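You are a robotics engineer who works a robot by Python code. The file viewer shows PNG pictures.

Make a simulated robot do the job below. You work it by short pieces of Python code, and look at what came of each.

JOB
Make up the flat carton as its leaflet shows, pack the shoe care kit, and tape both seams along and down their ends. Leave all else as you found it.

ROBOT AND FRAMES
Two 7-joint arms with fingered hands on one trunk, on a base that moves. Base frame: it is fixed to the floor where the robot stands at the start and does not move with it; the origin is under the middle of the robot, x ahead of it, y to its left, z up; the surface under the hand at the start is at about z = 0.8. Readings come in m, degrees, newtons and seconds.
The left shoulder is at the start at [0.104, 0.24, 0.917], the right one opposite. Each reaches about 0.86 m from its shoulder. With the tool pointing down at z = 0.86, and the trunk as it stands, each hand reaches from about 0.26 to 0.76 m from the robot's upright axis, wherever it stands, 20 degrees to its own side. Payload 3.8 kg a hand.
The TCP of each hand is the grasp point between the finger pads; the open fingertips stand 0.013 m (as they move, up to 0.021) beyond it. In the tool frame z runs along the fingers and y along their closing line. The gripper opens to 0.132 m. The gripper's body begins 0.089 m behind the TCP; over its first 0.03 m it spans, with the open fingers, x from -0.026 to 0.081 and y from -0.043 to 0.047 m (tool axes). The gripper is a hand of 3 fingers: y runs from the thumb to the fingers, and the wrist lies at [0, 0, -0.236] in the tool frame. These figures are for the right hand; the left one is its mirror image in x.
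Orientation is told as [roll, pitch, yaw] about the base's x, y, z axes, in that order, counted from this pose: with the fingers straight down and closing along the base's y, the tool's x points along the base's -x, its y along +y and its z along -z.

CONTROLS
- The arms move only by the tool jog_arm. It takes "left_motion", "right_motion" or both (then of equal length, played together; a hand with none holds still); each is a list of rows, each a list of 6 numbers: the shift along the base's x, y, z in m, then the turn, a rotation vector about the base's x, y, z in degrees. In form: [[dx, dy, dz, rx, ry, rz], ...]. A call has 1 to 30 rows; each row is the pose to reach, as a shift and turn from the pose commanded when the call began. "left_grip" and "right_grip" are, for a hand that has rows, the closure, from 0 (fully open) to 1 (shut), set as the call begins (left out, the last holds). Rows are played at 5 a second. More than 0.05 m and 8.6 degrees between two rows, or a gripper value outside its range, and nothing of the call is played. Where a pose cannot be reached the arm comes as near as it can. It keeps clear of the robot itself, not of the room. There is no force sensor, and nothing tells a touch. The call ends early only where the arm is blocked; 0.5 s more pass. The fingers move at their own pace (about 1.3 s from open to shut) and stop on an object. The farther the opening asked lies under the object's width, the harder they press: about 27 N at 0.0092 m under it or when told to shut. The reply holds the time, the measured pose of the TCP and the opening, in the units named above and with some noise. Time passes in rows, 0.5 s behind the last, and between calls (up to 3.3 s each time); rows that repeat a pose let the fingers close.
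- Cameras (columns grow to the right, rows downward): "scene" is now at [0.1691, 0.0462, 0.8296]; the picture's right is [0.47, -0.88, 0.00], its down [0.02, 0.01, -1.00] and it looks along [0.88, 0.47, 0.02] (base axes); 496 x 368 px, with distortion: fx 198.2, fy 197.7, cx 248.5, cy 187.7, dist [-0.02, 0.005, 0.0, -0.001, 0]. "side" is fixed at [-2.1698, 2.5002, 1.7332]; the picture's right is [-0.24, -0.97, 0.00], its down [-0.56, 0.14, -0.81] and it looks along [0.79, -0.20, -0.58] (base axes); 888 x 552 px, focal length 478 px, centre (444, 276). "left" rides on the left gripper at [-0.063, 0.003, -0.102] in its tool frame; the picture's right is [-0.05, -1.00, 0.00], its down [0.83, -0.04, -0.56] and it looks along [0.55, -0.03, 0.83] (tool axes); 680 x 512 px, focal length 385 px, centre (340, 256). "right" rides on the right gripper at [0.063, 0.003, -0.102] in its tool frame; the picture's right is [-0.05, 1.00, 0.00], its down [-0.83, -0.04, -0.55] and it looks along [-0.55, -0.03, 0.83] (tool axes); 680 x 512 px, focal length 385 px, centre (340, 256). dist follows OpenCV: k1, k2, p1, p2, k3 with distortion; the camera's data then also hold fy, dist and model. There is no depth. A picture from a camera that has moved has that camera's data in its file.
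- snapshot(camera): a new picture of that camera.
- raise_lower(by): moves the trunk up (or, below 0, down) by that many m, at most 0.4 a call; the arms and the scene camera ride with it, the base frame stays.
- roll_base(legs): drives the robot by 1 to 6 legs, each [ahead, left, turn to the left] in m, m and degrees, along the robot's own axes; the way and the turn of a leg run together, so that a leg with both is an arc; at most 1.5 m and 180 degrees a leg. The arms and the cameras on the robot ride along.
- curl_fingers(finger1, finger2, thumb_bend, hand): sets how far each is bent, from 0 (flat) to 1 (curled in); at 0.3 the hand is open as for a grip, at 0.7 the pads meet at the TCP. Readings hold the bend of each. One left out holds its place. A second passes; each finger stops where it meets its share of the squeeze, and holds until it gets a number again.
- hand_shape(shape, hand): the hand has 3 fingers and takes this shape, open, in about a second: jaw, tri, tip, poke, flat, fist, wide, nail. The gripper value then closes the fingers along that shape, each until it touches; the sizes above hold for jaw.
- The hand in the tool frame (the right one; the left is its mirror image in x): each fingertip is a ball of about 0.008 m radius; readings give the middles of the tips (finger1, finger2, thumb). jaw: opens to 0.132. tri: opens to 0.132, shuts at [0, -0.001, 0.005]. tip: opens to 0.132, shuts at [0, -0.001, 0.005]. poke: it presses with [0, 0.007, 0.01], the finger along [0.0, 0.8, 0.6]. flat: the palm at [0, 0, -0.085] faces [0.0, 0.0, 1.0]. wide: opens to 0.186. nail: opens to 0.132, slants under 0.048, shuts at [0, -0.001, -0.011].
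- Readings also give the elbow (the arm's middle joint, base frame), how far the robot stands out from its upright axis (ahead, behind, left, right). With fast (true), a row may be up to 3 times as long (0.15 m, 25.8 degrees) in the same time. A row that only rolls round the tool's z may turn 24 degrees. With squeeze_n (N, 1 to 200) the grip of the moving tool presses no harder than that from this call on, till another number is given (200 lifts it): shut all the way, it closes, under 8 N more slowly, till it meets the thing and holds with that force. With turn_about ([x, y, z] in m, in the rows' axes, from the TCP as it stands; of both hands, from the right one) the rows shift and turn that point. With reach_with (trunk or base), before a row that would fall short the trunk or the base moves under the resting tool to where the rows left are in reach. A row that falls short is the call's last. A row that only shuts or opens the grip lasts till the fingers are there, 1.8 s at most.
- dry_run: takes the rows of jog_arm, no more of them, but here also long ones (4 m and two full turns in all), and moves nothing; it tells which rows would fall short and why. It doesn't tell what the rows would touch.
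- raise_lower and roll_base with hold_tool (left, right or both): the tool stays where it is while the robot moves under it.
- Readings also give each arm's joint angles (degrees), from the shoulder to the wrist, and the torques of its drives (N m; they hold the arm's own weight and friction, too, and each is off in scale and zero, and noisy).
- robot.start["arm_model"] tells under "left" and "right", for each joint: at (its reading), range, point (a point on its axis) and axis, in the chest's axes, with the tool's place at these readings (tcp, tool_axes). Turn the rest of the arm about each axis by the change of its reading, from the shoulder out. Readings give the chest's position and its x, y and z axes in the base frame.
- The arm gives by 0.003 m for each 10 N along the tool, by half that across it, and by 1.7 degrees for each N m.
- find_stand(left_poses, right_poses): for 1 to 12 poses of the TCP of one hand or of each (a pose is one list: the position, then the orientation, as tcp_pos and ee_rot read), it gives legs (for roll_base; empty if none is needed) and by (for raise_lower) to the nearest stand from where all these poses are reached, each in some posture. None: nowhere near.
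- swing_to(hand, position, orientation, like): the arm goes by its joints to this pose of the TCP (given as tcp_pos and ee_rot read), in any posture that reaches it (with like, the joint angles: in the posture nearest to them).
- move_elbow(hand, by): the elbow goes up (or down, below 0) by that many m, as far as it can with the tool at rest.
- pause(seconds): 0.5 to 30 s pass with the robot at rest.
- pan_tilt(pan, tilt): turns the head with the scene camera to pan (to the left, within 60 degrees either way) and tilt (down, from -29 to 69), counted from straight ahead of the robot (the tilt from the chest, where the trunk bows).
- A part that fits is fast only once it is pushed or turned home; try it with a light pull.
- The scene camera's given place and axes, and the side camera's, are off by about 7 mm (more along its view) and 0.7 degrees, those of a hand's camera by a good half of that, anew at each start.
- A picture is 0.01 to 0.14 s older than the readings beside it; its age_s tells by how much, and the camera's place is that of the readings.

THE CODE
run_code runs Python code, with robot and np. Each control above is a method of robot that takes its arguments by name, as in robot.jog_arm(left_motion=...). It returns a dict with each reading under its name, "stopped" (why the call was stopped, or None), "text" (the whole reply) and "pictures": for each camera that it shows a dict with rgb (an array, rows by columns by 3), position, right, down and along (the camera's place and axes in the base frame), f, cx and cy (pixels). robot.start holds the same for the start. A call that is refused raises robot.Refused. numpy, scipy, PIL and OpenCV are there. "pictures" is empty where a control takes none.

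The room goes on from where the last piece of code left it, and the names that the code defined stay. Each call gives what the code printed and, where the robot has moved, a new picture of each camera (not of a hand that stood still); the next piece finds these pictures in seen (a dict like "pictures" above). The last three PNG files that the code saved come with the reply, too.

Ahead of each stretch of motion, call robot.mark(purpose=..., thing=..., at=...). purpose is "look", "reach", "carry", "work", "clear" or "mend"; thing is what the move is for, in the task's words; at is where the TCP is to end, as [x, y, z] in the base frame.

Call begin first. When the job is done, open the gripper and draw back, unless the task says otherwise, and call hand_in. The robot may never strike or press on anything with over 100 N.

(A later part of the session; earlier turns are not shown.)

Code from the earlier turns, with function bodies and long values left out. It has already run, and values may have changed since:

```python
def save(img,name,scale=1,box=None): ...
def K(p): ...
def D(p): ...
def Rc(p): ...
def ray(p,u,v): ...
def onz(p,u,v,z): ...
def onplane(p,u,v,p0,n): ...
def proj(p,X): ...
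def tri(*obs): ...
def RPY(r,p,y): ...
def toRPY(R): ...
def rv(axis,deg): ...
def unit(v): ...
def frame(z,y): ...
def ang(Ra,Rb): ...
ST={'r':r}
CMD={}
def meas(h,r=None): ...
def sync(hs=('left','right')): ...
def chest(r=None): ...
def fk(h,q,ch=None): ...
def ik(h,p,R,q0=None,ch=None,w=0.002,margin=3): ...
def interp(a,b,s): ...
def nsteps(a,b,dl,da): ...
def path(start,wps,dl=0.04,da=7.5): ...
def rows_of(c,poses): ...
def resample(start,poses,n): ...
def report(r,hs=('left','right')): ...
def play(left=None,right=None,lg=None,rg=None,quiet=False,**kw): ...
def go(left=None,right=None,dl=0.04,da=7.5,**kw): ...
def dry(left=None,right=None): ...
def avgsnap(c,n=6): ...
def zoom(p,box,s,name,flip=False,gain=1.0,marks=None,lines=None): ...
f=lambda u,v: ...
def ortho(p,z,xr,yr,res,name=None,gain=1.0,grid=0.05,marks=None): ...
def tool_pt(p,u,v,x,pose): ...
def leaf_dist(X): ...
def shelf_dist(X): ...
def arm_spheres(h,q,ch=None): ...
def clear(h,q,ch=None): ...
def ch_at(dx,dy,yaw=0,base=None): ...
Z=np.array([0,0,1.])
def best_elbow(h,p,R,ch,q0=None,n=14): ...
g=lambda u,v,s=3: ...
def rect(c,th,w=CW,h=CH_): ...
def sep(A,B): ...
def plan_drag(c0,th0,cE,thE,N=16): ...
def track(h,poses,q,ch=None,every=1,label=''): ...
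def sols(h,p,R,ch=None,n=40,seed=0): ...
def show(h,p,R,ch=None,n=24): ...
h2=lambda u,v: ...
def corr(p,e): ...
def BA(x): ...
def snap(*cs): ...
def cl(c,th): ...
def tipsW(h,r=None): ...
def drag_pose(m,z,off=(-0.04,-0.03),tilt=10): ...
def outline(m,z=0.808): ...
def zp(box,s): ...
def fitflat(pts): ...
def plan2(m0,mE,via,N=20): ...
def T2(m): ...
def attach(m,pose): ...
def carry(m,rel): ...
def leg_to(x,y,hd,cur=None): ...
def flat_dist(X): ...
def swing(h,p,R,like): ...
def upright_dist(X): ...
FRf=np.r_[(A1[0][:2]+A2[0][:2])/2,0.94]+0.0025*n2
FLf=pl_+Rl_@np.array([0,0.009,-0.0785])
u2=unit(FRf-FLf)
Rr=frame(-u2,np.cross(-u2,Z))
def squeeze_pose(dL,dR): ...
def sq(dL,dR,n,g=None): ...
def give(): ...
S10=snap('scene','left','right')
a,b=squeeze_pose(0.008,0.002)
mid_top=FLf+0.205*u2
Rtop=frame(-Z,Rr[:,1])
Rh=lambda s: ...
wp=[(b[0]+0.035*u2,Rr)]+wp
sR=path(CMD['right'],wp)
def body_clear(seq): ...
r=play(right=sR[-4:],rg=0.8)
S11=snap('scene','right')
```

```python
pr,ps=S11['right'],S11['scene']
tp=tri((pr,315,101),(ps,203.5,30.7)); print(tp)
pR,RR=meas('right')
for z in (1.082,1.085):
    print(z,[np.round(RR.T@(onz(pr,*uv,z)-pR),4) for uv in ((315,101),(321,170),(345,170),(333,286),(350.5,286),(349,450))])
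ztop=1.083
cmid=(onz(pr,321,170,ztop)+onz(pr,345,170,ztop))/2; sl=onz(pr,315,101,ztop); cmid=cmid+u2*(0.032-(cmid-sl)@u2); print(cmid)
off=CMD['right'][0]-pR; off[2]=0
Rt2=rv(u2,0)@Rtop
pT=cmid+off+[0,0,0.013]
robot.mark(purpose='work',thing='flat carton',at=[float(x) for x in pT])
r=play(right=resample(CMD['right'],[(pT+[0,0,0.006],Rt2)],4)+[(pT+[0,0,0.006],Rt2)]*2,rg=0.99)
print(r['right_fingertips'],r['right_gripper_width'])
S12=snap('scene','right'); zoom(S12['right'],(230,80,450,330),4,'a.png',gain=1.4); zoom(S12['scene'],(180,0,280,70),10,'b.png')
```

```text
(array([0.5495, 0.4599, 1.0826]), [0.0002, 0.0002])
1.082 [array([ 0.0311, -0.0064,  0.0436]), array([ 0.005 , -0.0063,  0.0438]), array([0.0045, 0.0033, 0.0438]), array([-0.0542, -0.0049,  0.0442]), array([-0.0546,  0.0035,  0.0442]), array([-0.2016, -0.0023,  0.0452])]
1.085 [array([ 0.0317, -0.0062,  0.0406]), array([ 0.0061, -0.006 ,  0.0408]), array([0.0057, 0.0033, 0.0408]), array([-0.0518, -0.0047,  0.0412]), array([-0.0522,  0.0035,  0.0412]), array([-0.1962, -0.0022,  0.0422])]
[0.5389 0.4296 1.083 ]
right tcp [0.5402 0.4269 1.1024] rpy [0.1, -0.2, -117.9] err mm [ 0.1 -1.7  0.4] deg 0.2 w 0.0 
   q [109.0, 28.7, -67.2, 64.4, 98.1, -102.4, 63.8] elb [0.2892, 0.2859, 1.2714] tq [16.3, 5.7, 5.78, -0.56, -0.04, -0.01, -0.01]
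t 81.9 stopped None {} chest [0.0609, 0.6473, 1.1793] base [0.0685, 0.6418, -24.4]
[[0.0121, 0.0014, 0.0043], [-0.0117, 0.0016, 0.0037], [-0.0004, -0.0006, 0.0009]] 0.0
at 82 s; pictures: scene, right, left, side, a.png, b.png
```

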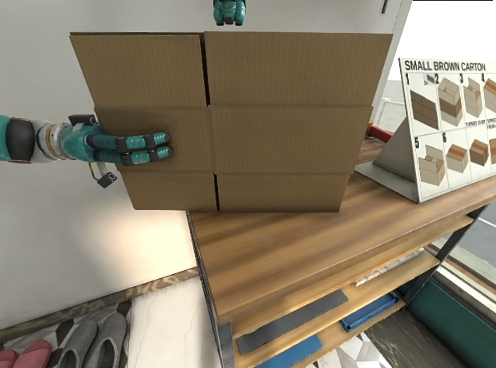

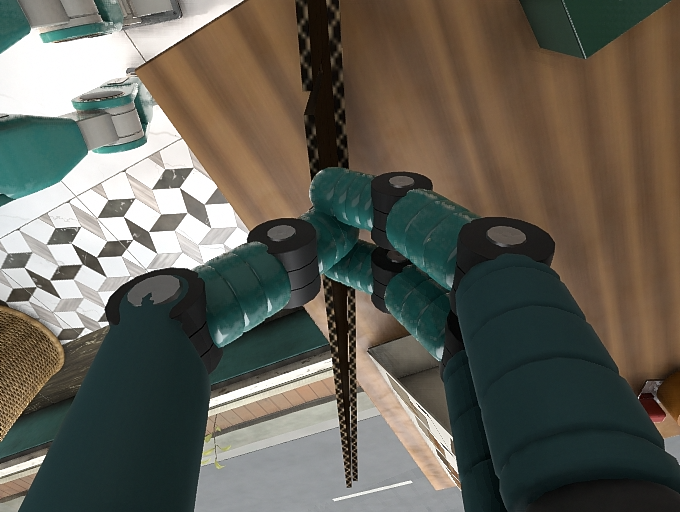

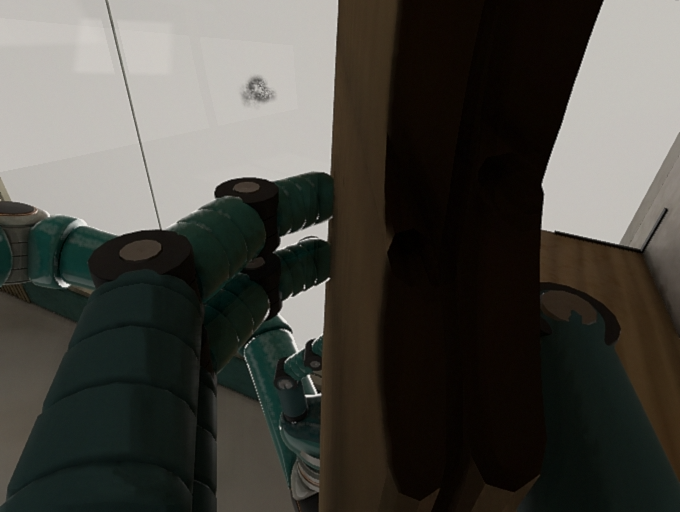

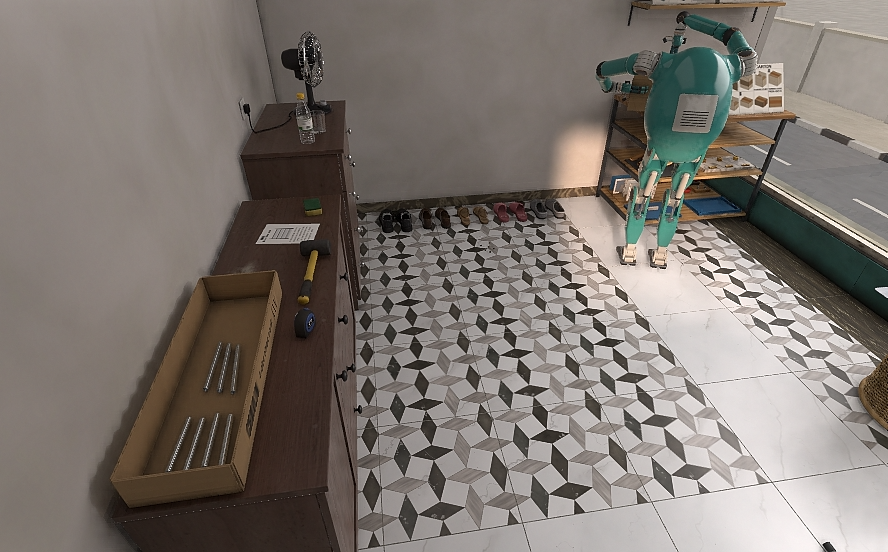

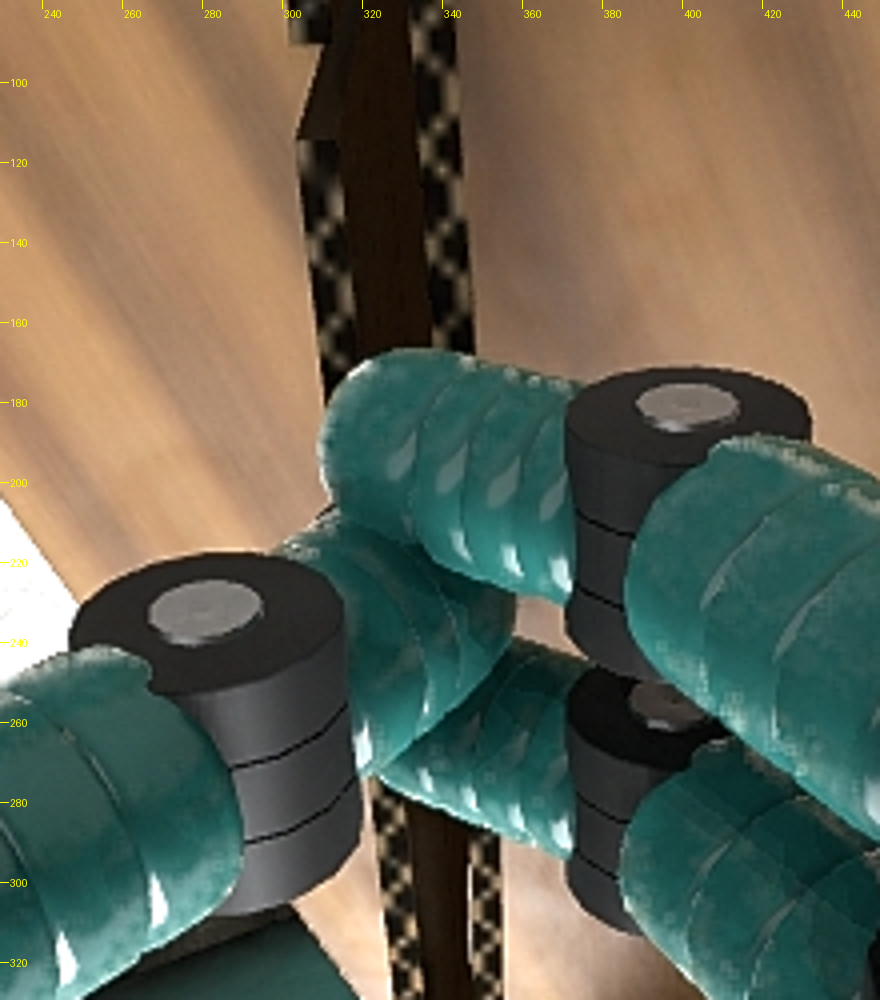

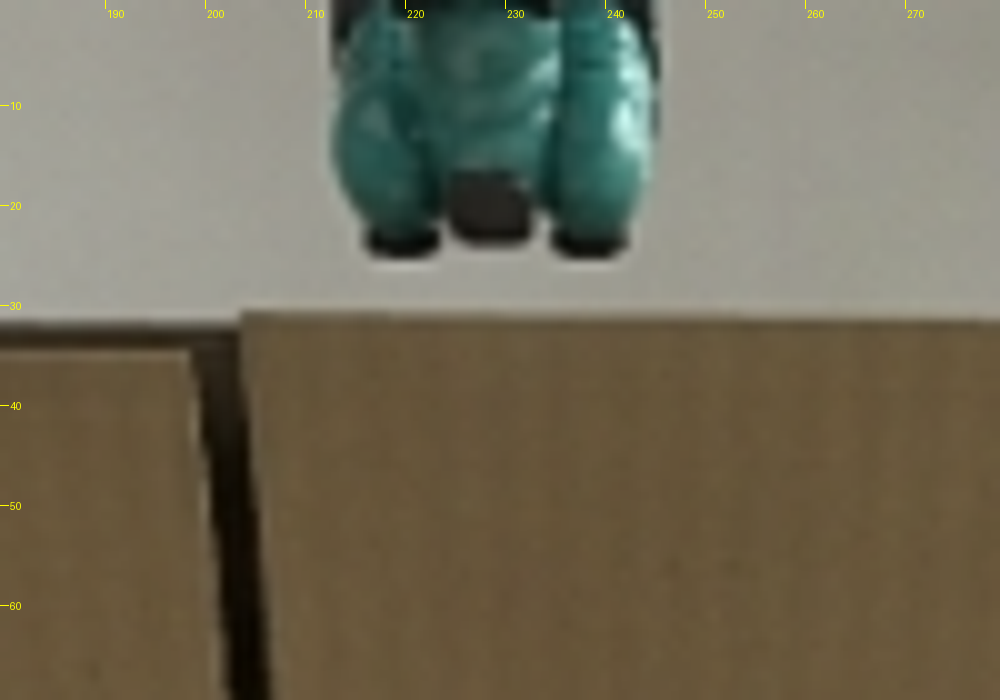

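```python
pR,RR=meas('right'); pr=S12['right']
e=[RR.T@(onz(pr,*uv,1.0826)-pR) for uv in ((311,140),(341,140),(328.5,300),(350.5,300))]; print(np.round(e,4))
ygap=np.mean([x[1] for x in e]); p1=CMD['right'][0]+RR[:,1]*(ygap+0.003); 
r=play(right=[(np.r_[p1[:2],1.099],Rt2),(np.r_[p1[:2],1.096],Rt2),(np.r_[p1[:2],1.094],Rt2)])
print(r['right_fingertips'])
r=play(right=[(np.r_[p1[:2],z],Rt2) for z in (1.094,1.0938,1.0935,1.093)],rg=0.76)
print(r['right_fingertips'])
S12=snap('scene','right'); zoom(S12['right'],(140,0,540,512),2,'a.png',gain=1.4); zoom(S12['scene'],(160,0,300,120),7,'b.png')
```

```text
[[ 0.027  -0.007   0.0197]
 [ 0.0265  0.0026  0.0197]
 [-0.0403 -0.0058  0.0199]
 [-0.0408  0.0033  0.0199]]
right tcp [0.542  0.4281 1.0957] rpy [0.1, -0.2, -117.9] err mm [0.8 0.1 1.7] deg 0.2 w 0.0 
   q [108.3, 28.6, -67.4, 64.8, 97.6, -101.8, 63.9] elb [0.2916, 0.281, 1.267] tq [15.98, 5.33, 5.84, -0.37, -0.05, 0.06, 0.02]
t 84.8 stopped None {} chest [0.061, 0.6473, 1.1793] base [0.0685, 0.6418, -24.4]
[[0.0121, 0.0014, 0.0043], [-0.0117, 0.0016, 0.0037], [-0.0009, -0.0019, 0.0015]]
right tcp [0.5419 0.4278 1.0957] rpy [0.1, -0.2, -117.9] err mm [ 0.7 -0.2  2.7] deg 0.2 w 0.0318 
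   q [108.2, 28.7, -67.4, 64.9, 97.6, -101.7, 64.0] elb [0.2897, 0.2826, 1.266] tq [15.97, 6.24, 5.93, -0.31, -0.03, 0.07, 0.03]
t 86.4 stopped None {} chest [0.0609, 0.6473, 1.1793] base [0.0685, 0.6418, -24.4]
[[0.012, 0.0238, 0.0059], [-0.011, 0.024, 0.005], [-0.0004, -0.0262, 0.0043]]
at 86 s; pictures: scene, right, left, side, a.png, b.png
```

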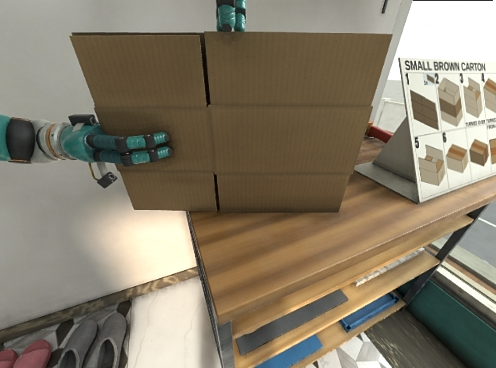

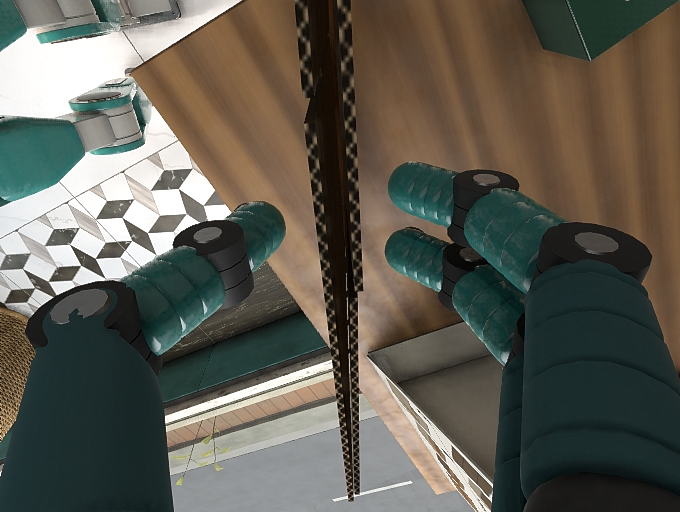

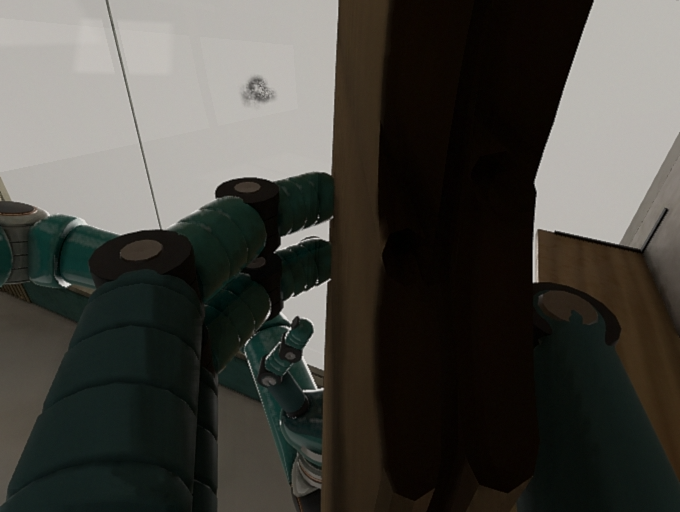

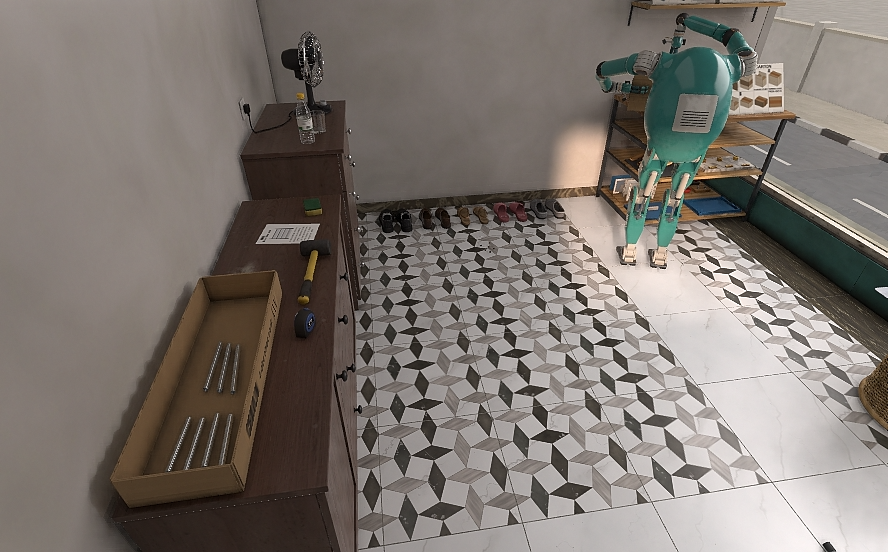

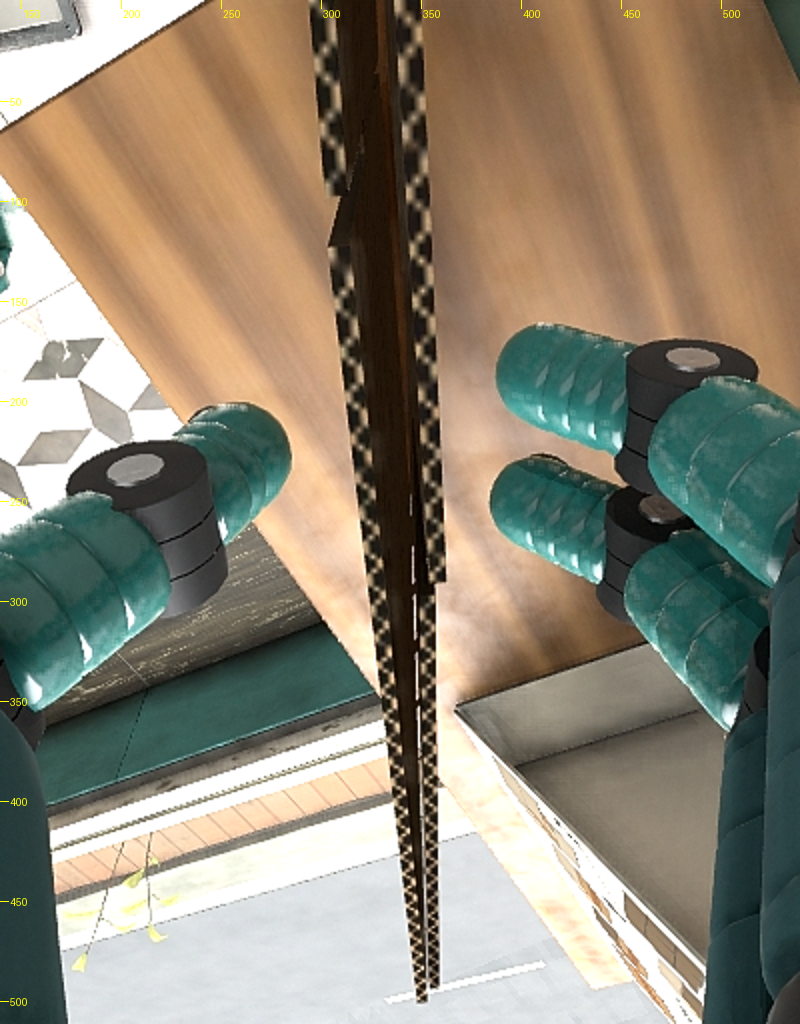

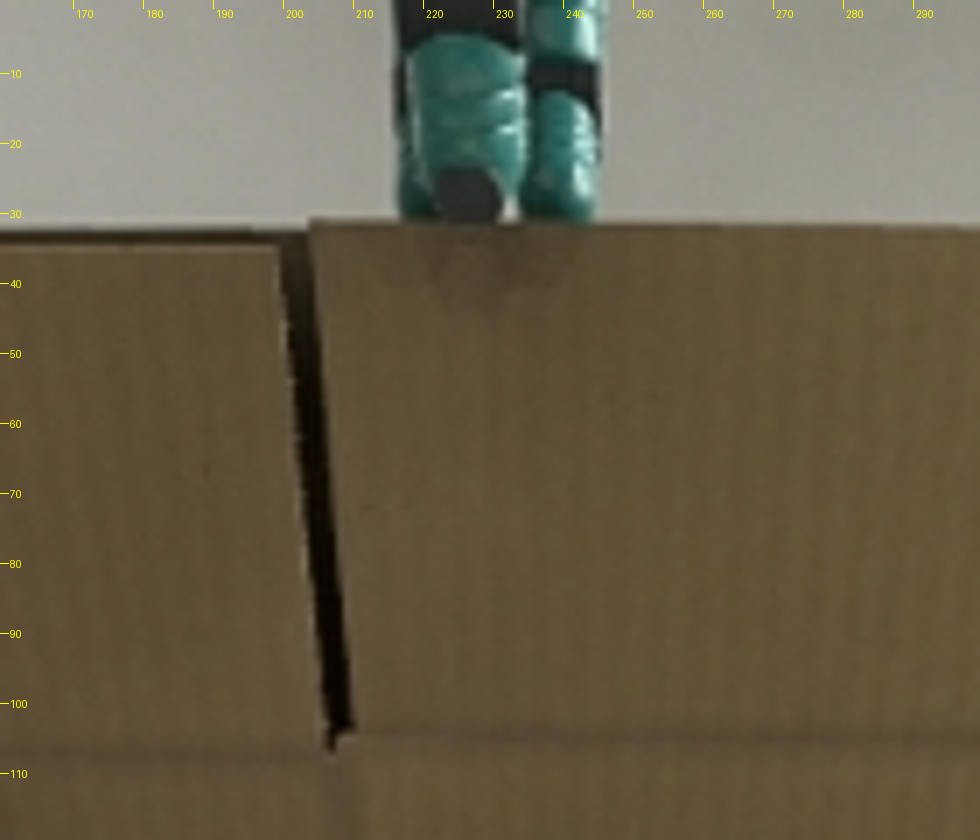

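```python
pR,RR=meas('right'); pr=S12['right']
e=[RR.T@(onz(pr,*uv,1.0826)-pR) for uv in ((310.5,130),(349,130),(324,280),(357,280))]; print(np.round(e,4))
ygap=np.mean([x[1] for x in e]); p1=CMD['right'][0]+RR[:,1]*(ygap+0.0015); xy=p1[:2]
robot.mark(purpose='mend',thing='flat carton',at=[float(xy[0]),float(xy[1]),1.087])
play(right=[(np.r_[xy,1.104],Rt2)]*2,quiet=True)
play(right=[(np.r_[xy,1.104],Rt2)]*4+[(np.r_[xy,z],Rt2) for z in (1.099,1.094,1.091,1.0895)],rg=0.99)
print(ST['r']['right_fingertips']); Sa=snap('right')['right']
r=play(right=[(np.r_[xy,z],Rt2) for z in (1.089,1.088,1.087,1.086)],rg=0.74)
print(r['right_fingertips'])
S12=snap('scene','right'); zoom(S12['right'],(140,0,540,512),2,'a.png',gain=1.4); zoom(S12['scene'],(160,0,300,120),7,'b.png'); zoom(Sa,(140,0,540,512),2,'c.png',gain=1.4)
```

```text
[[ 0.0309 -0.006   0.013 ]
 [ 0.0303  0.0053  0.013 ]
 [-0.0248 -0.0062  0.0132]
 [-0.0255  0.0062  0.0132]]
right tcp [0.5431 0.4275 1.0936] rpy [0.2, 0.0, -118.0] err mm [0.7 0.1 4.1] deg 0.2 w 0.0002 
   q [107.9, 28.6, -67.1, 64.7, 97.1, -101.6, 63.7] elb [0.2894, 0.2848, 1.2657] tq [13.25, 5.39, 4.18, -0.74, -0.23, -0.27, -0.01]
t 89.8 stopped None {} chest [0.0605, 0.6477, 1.1794] base [0.0685, 0.6419, -24.4]
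[[0.0119, 0.0015, 0.002], [-0.0124, 0.0011, 0.0027], [-0.0002, 0.0005, 0.0003]]
right tcp [0.5435 0.4272 1.0931] rpy [0.2, 0.0, -118.0] err mm [ 1.1 -0.2  7.1] deg 0.2 w 0.0288 
   q [107.8, 28.6, -67.1, 64.6, 97.0, -101.6, 63.5] elb [0.291, 0.2821, 1.2667] tq [11.8, 3.63, 2.78, -0.29, 0.05, 0.1, 0.06]
t 92.3 stopped None {} chest [0.0608, 0.648, 1.1786] base [0.0685, 0.6418, -24.4]
[[0.0125, 0.0192, 0.004], [-0.0116, 0.0198, 0.0038], [-0.0002, -0.0187, 0.0014]]
at 92 s; pictures: scene, side, a.png, b.png, c.png
```

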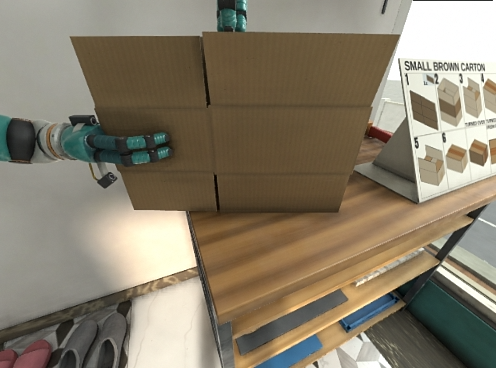

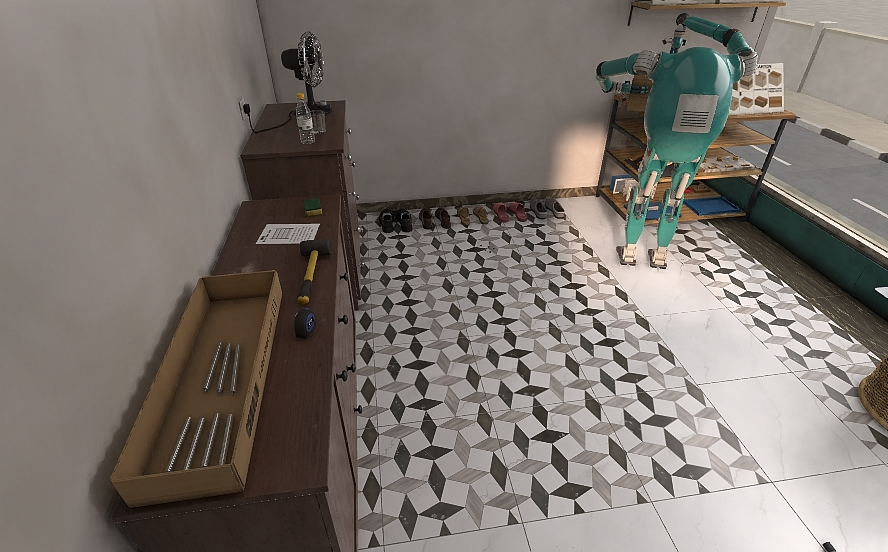

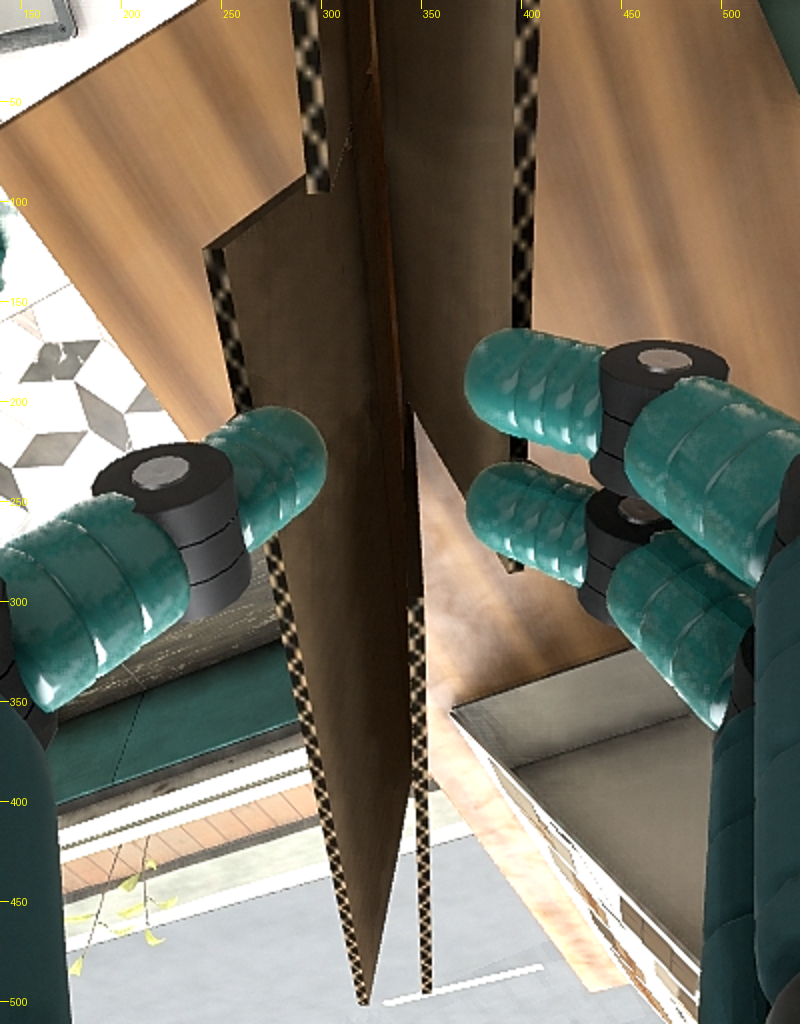

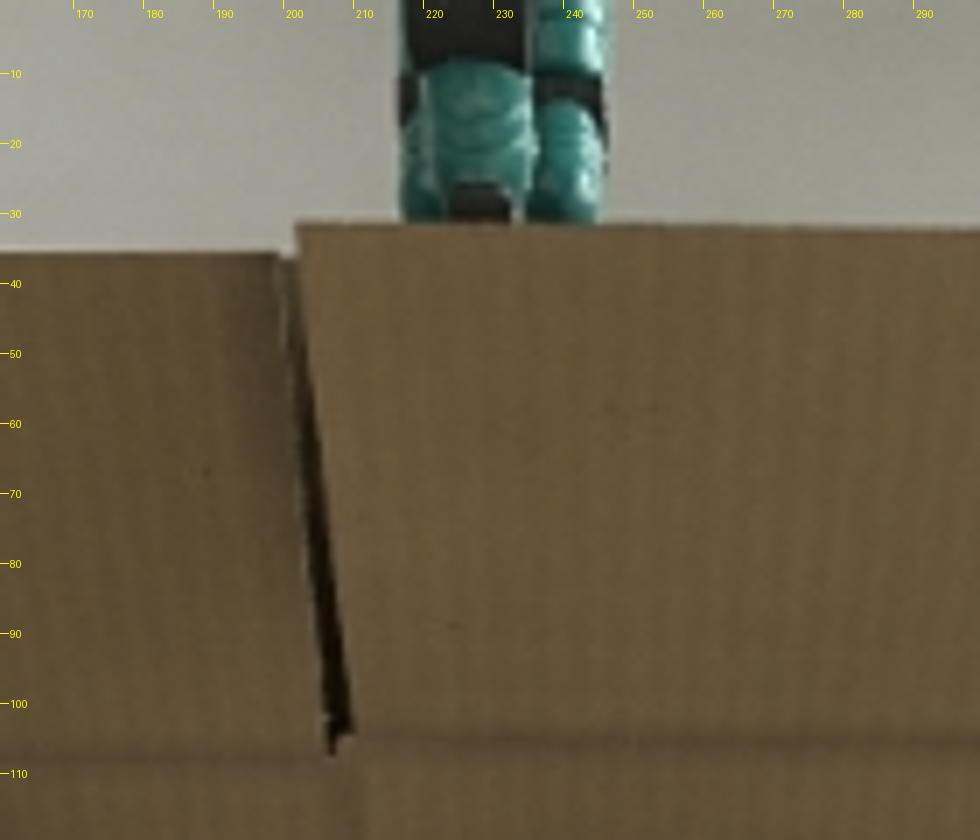

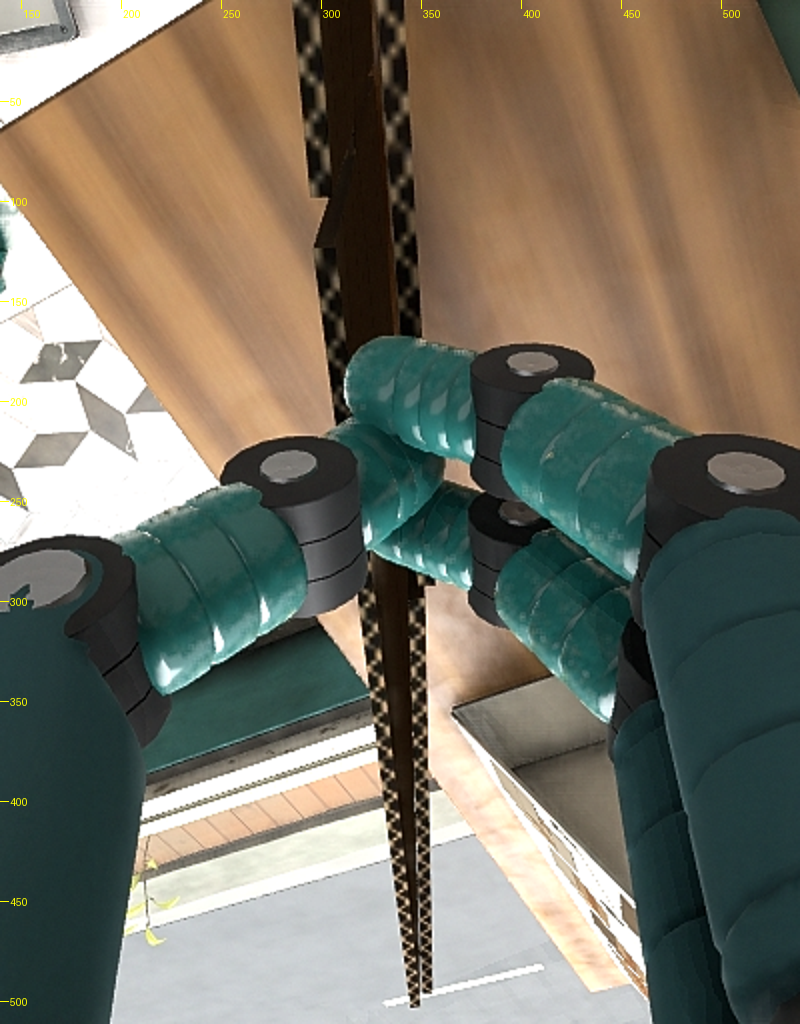

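```python
robot.mark(purpose='work',thing='flat carton',at=[float(xy[0]),float(xy[1]),1.08])
r=play(right=[(np.r_[xy,z],Rt2) for z in (1.0855,1.084,1.082,1.080)],rg=0.45)
Sa=snap('right')['right']; print(r['right_fingertips'])
play(right=[(np.r_[xy,1.092],Rt2),(np.r_[xy,1.102],Rt2)],quiet=True)
S12=snap('scene','right'); zoom(S12['right'],(100,0,580,512),2,'a.png',gain=1.4); zoom(Sa,(100,0,580,512),2,'c.png',gain=1.4)
```

```text
right tcp [0.5428 0.4281 1.0825] rpy [0.0, -0.2, -117.9] err mm [0.4 0.7 2.5] deg 0.2 w 0.0751 
   q [106.9, 28.6, -67.4, 65.4, 96.6, -101.0, 64.0] elb [0.2899, 0.2824, 1.2591] tq [15.39, 5.77, 5.66, -0.33, 0.14, -0.02, 0.04]
t 94.2 stopped None {} chest [0.0606, 0.6479, 1.1767] base [0.0685, 0.6418, -24.4]
[[0.012, 0.0445, 0.005], [-0.012, 0.0452, 0.005], [-0.0003, -0.0457, 0.0042]]
at 95 s; pictures: scene, right, left, side, a.png, c.png
```

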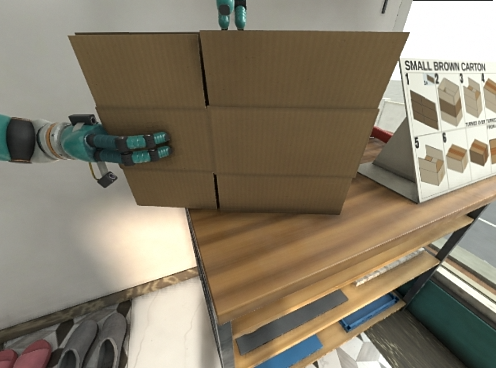

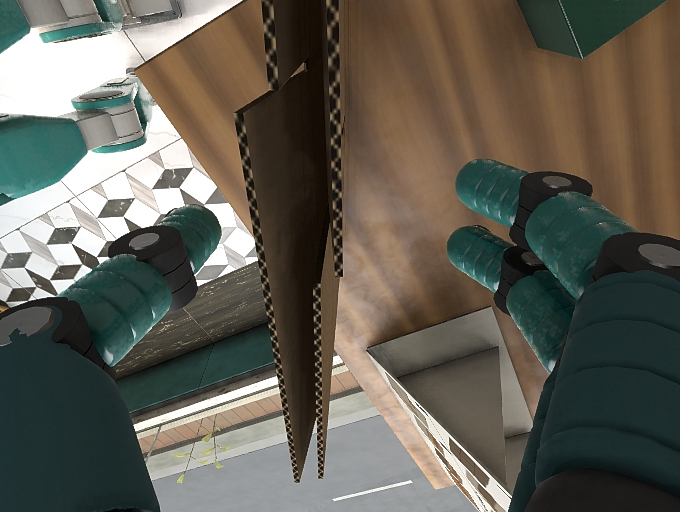

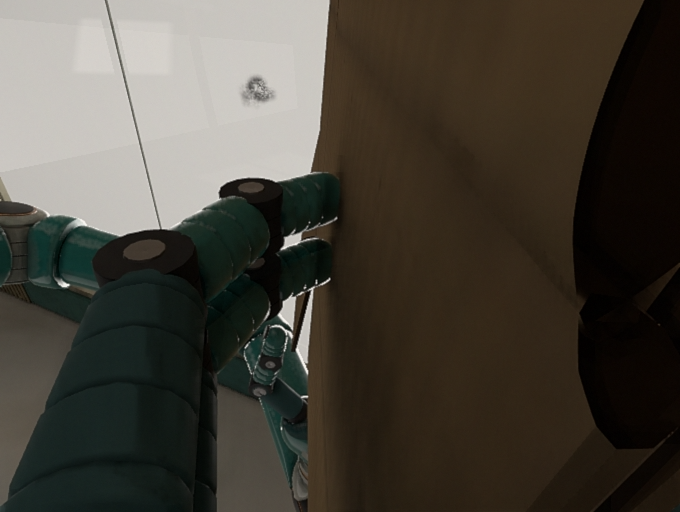

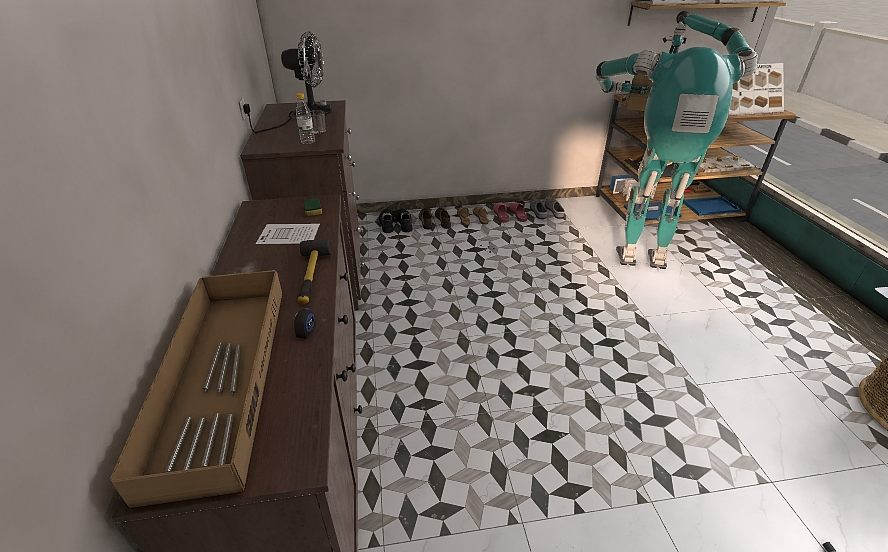

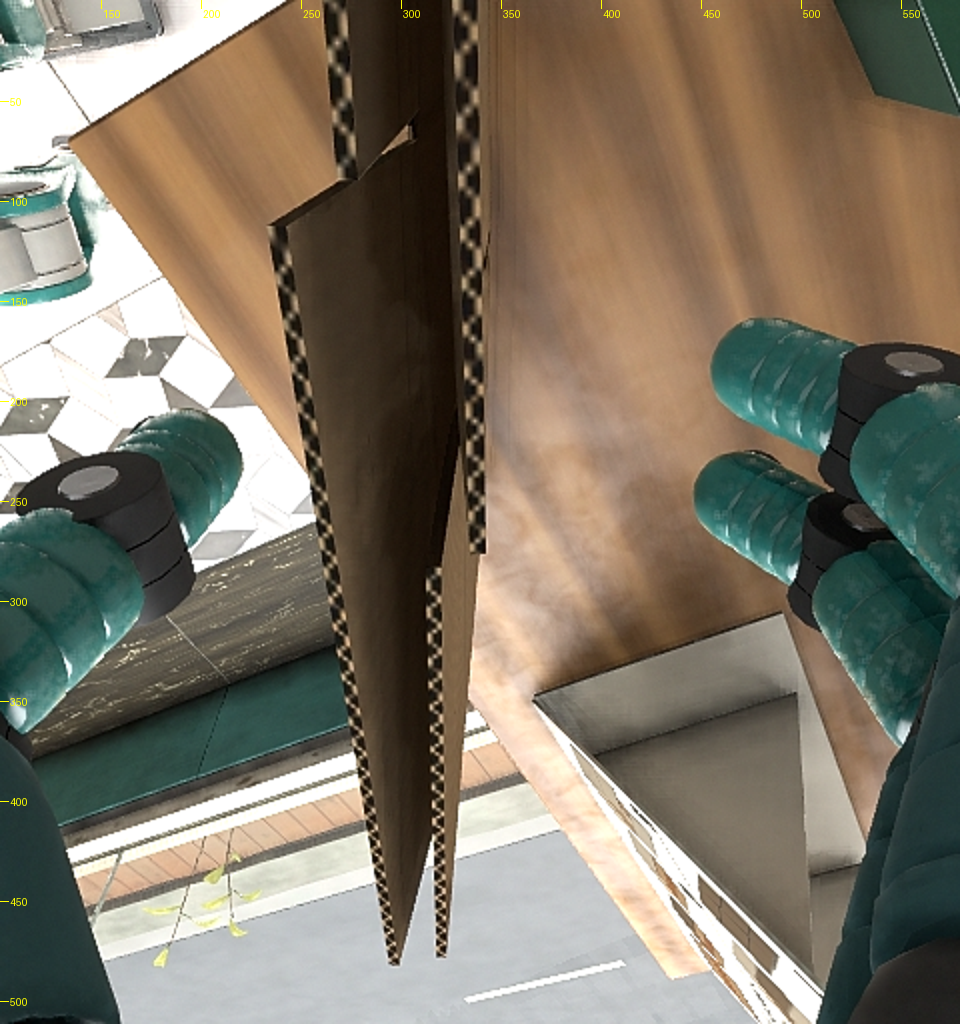

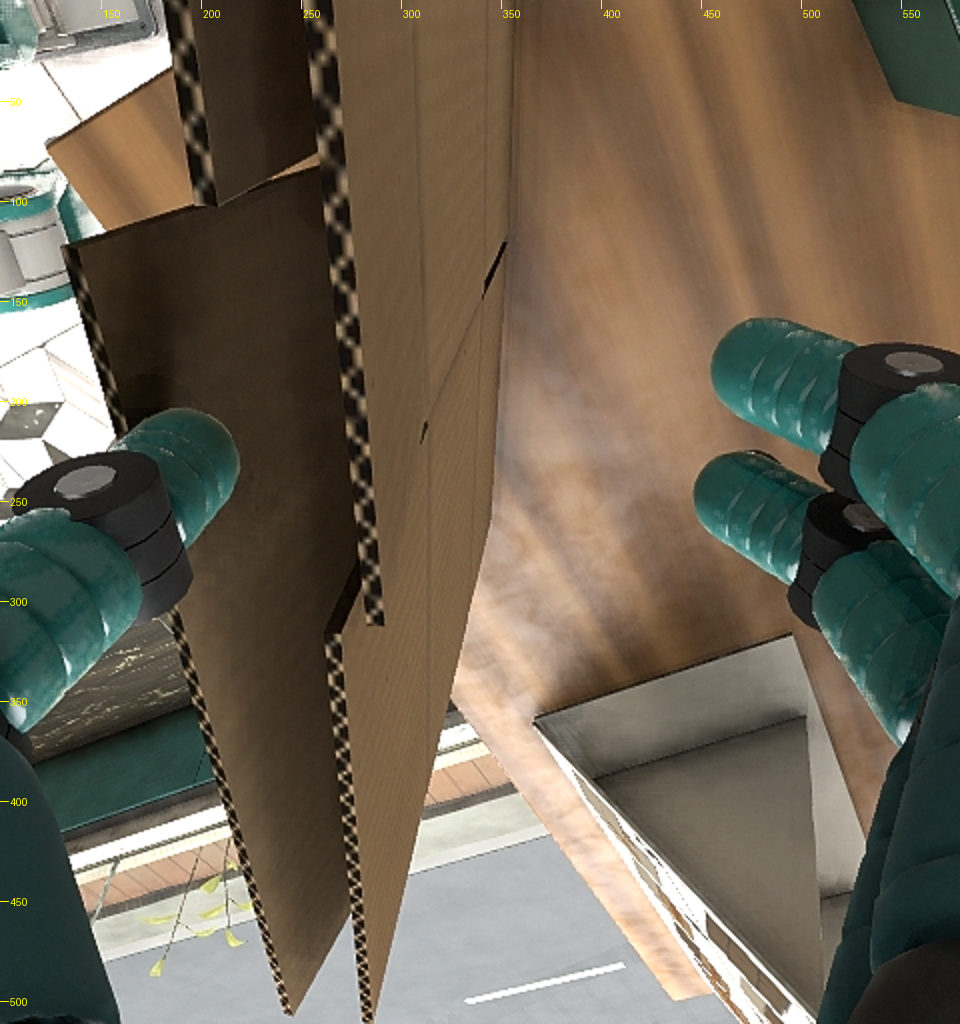

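```python
pR,RR=meas('right'); pr=S12['right']
e=[RR.T@(onz(pr,*uv,1.082)-pR) for uv in ((238.5,112),(258,245),(333,112),(338,273))]; print(np.round(e,4))
yV=(np.interp(0,[e[1][0],e[0][0]],[e[1][1],e[0][1]])+np.interp(0,[e[3][0],e[2][0]],[e[3][1],e[2][1]]))/2; print(yV)
xy2=(CMD['right'][0]+RR[:,1]*(yV-0.0005))[:2]
play(right=resample(CMD['right'],[(np.r_[xy2,1.102],Rt2)],7),rg=0.99,quiet=True)
r=play(right=[(np.r_[xy2,z],Rt2) for z in (1.095,1.087,1.081,1.077)])
print(r['right_fingertips'])
Sa=snap('right')['right']; zoom(Sa,(100,0,580,512),2,'c.png',gain=1.4)
```

```text
[[ 0.034  -0.0272  0.0218]
 [-0.0153 -0.0295  0.022 ]
 [ 0.0325  0.0022  0.0219]
 [-0.0303  0.0005  0.0221]]
-0.013723924228270453
right tcp [0.5285 0.4359 1.091 ] rpy [0.4, 0.4, -117.9] err mm [-1.3  1.9 14. ] deg 0.6 w 0.0003 
   q [107.3, 30.4, -67.2, 70.0, 98.1, -100.7, 67.1] elb [0.2862, 0.2698, 1.2666] tq [2.8, 0.87, -3.39, -0.18, -0.29, -0.48, -0.1]
t 98.1 stopped None {} chest [0.0597, 0.649, 1.1799] base [0.0685, 0.6419, -24.4]
[[0.0111, -0.0001, 0.0013], [-0.0123, -0.001, 0.001], [-0.0004, -0.0094, 0.0048]]
at 98 s; pictures: scene, right, left, side, c.png
```

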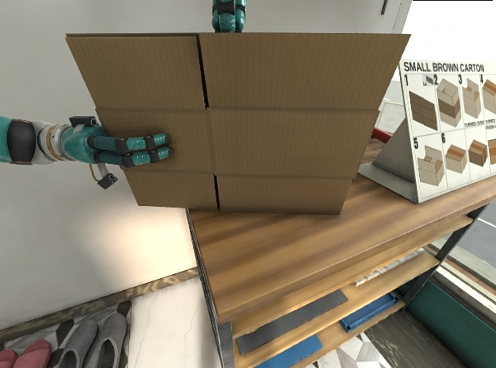

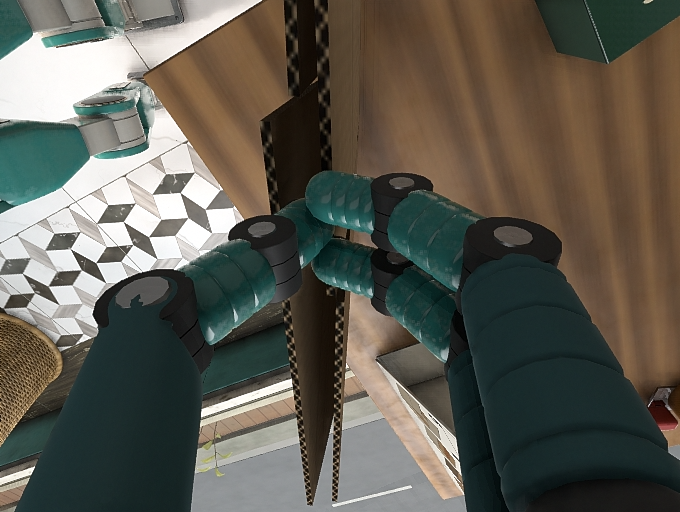

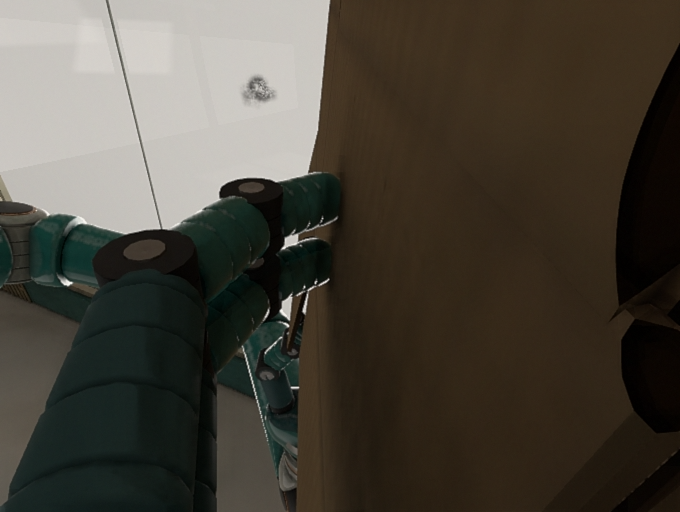

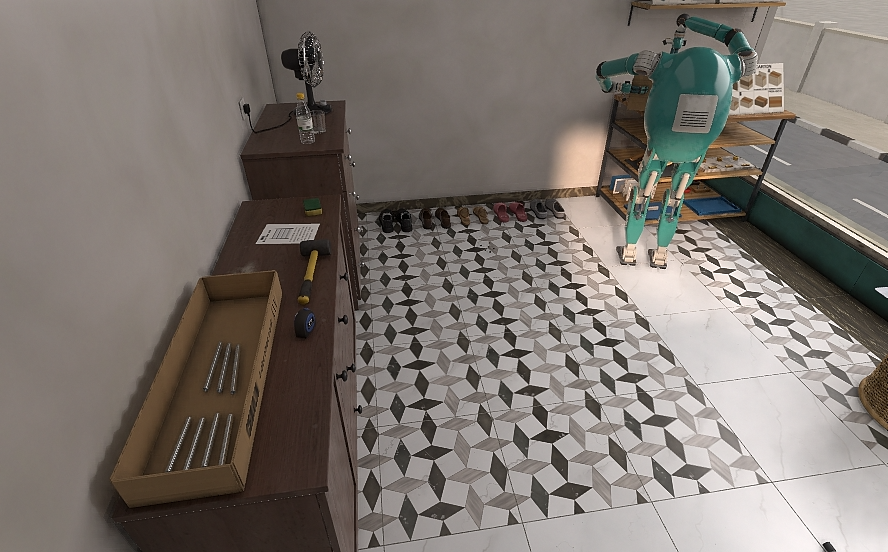

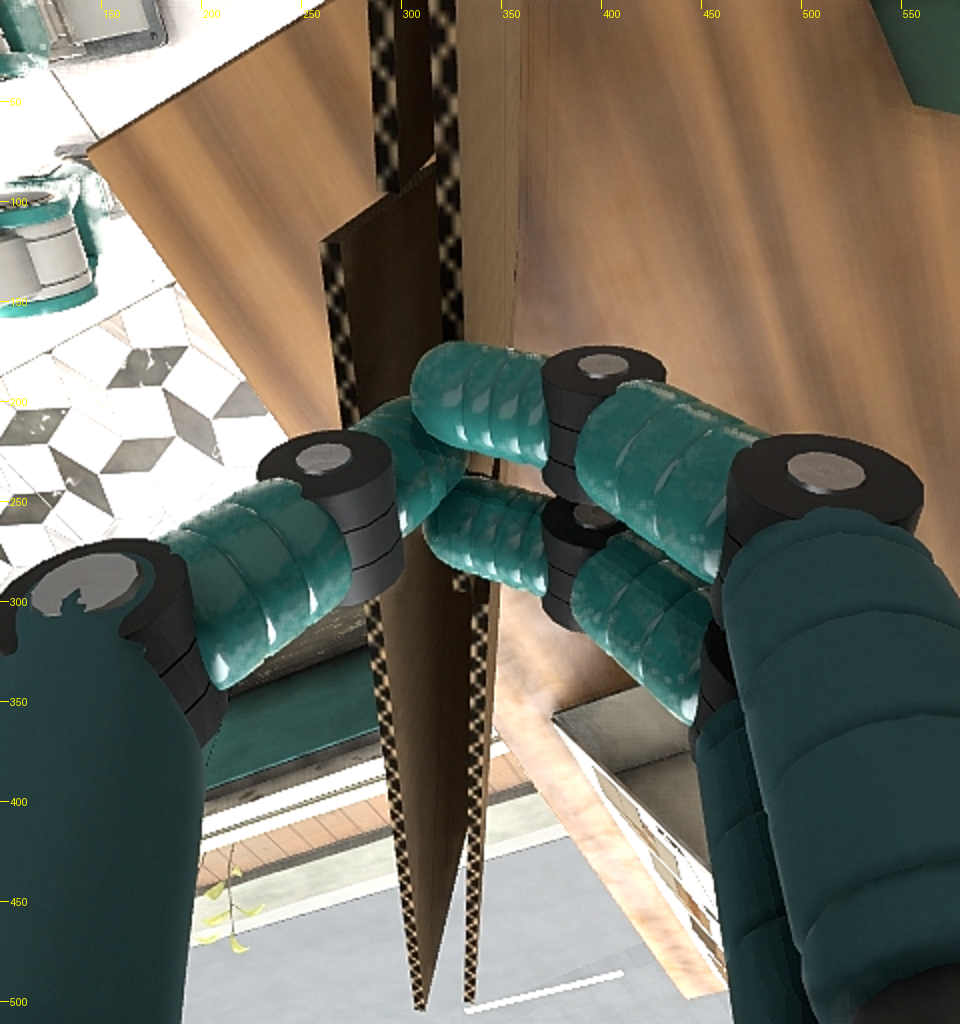

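```python
robot.mark(purpose='mend',thing='flat carton',at=[float(xy2[0]),float(xy2[1]),1.08])
yy=Rt2[:,1]
play(right=[(np.r_[xy2,1.085],Rt2)],quiet=True)
r=play(right=[(np.r_[xy2,z]+yy*d,Rt2) for z,d in ((1.0845,0.003),(1.0835,0.007),(1.082,0.011),(1.0805,0.014))],rg=0.70)
print(r['right_fingertips']); Sa=snap('right')['right']
p1=CMD['right'][0]
play(right=[(np.r_[p1[:2],1.093],Rt2),(np.r_[p1[:2],1.104],Rt2)],quiet=True)
r=play(right=[CMD['right']],rg=0.99); print(r['right_fingertips'])
S12=snap('scene','right'); zoom(S12['right'],(100,0,580,512),2,'a.png',gain=1.4); zoom(Sa,(100,0,580,512),2,'c.png',gain=1.4)
```

```text
right tcp [0.5427 0.4282 1.0809] rpy [0.1, -0.2, -117.9] err mm [0.5 0.7 0.4] deg 0.2 w 0.0399 
   q [107.0, 28.8, -67.9, 65.8, 96.9, -100.5, 64.2] elb [0.2914, 0.2757, 1.26] tq [15.73, 4.42, 5.64, -0.61, 0.11, -0.02, -0.04]
t 100.5 stopped None {} chest [0.0617, 0.647, 1.1794] base [0.0685, 0.6418, -24.4]
[[0.0121, 0.0277, 0.0057], [-0.0125, 0.0282, 0.0049], [-0.0009, -0.03, 0.0041]]
right tcp [0.5439 0.4283 1.1058] rpy [0.1, -0.2, -117.9] err mm [1.7 0.8 1.8] deg 0.2 w 0.0 
   q [109.1, 28.3, -66.8, 63.2, 97.7, -102.8, 63.1] elb [0.2907, 0.2833, 1.2707] tq [16.36, 5.5, 5.75, -0.74, 0.01, 0.04, 0.0]
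t 104.0 stopped None {} chest [0.0611, 0.6475, 1.179] base [0.0685, 0.6418, -24.4]
[[0.0118, 0.001, 0.0039], [-0.0122, 0.0014, 0.0027], [-0.0003, -0.0036, 0.002]]
at 104 s; pictures: scene, right, left, side, a.png, c.png
```

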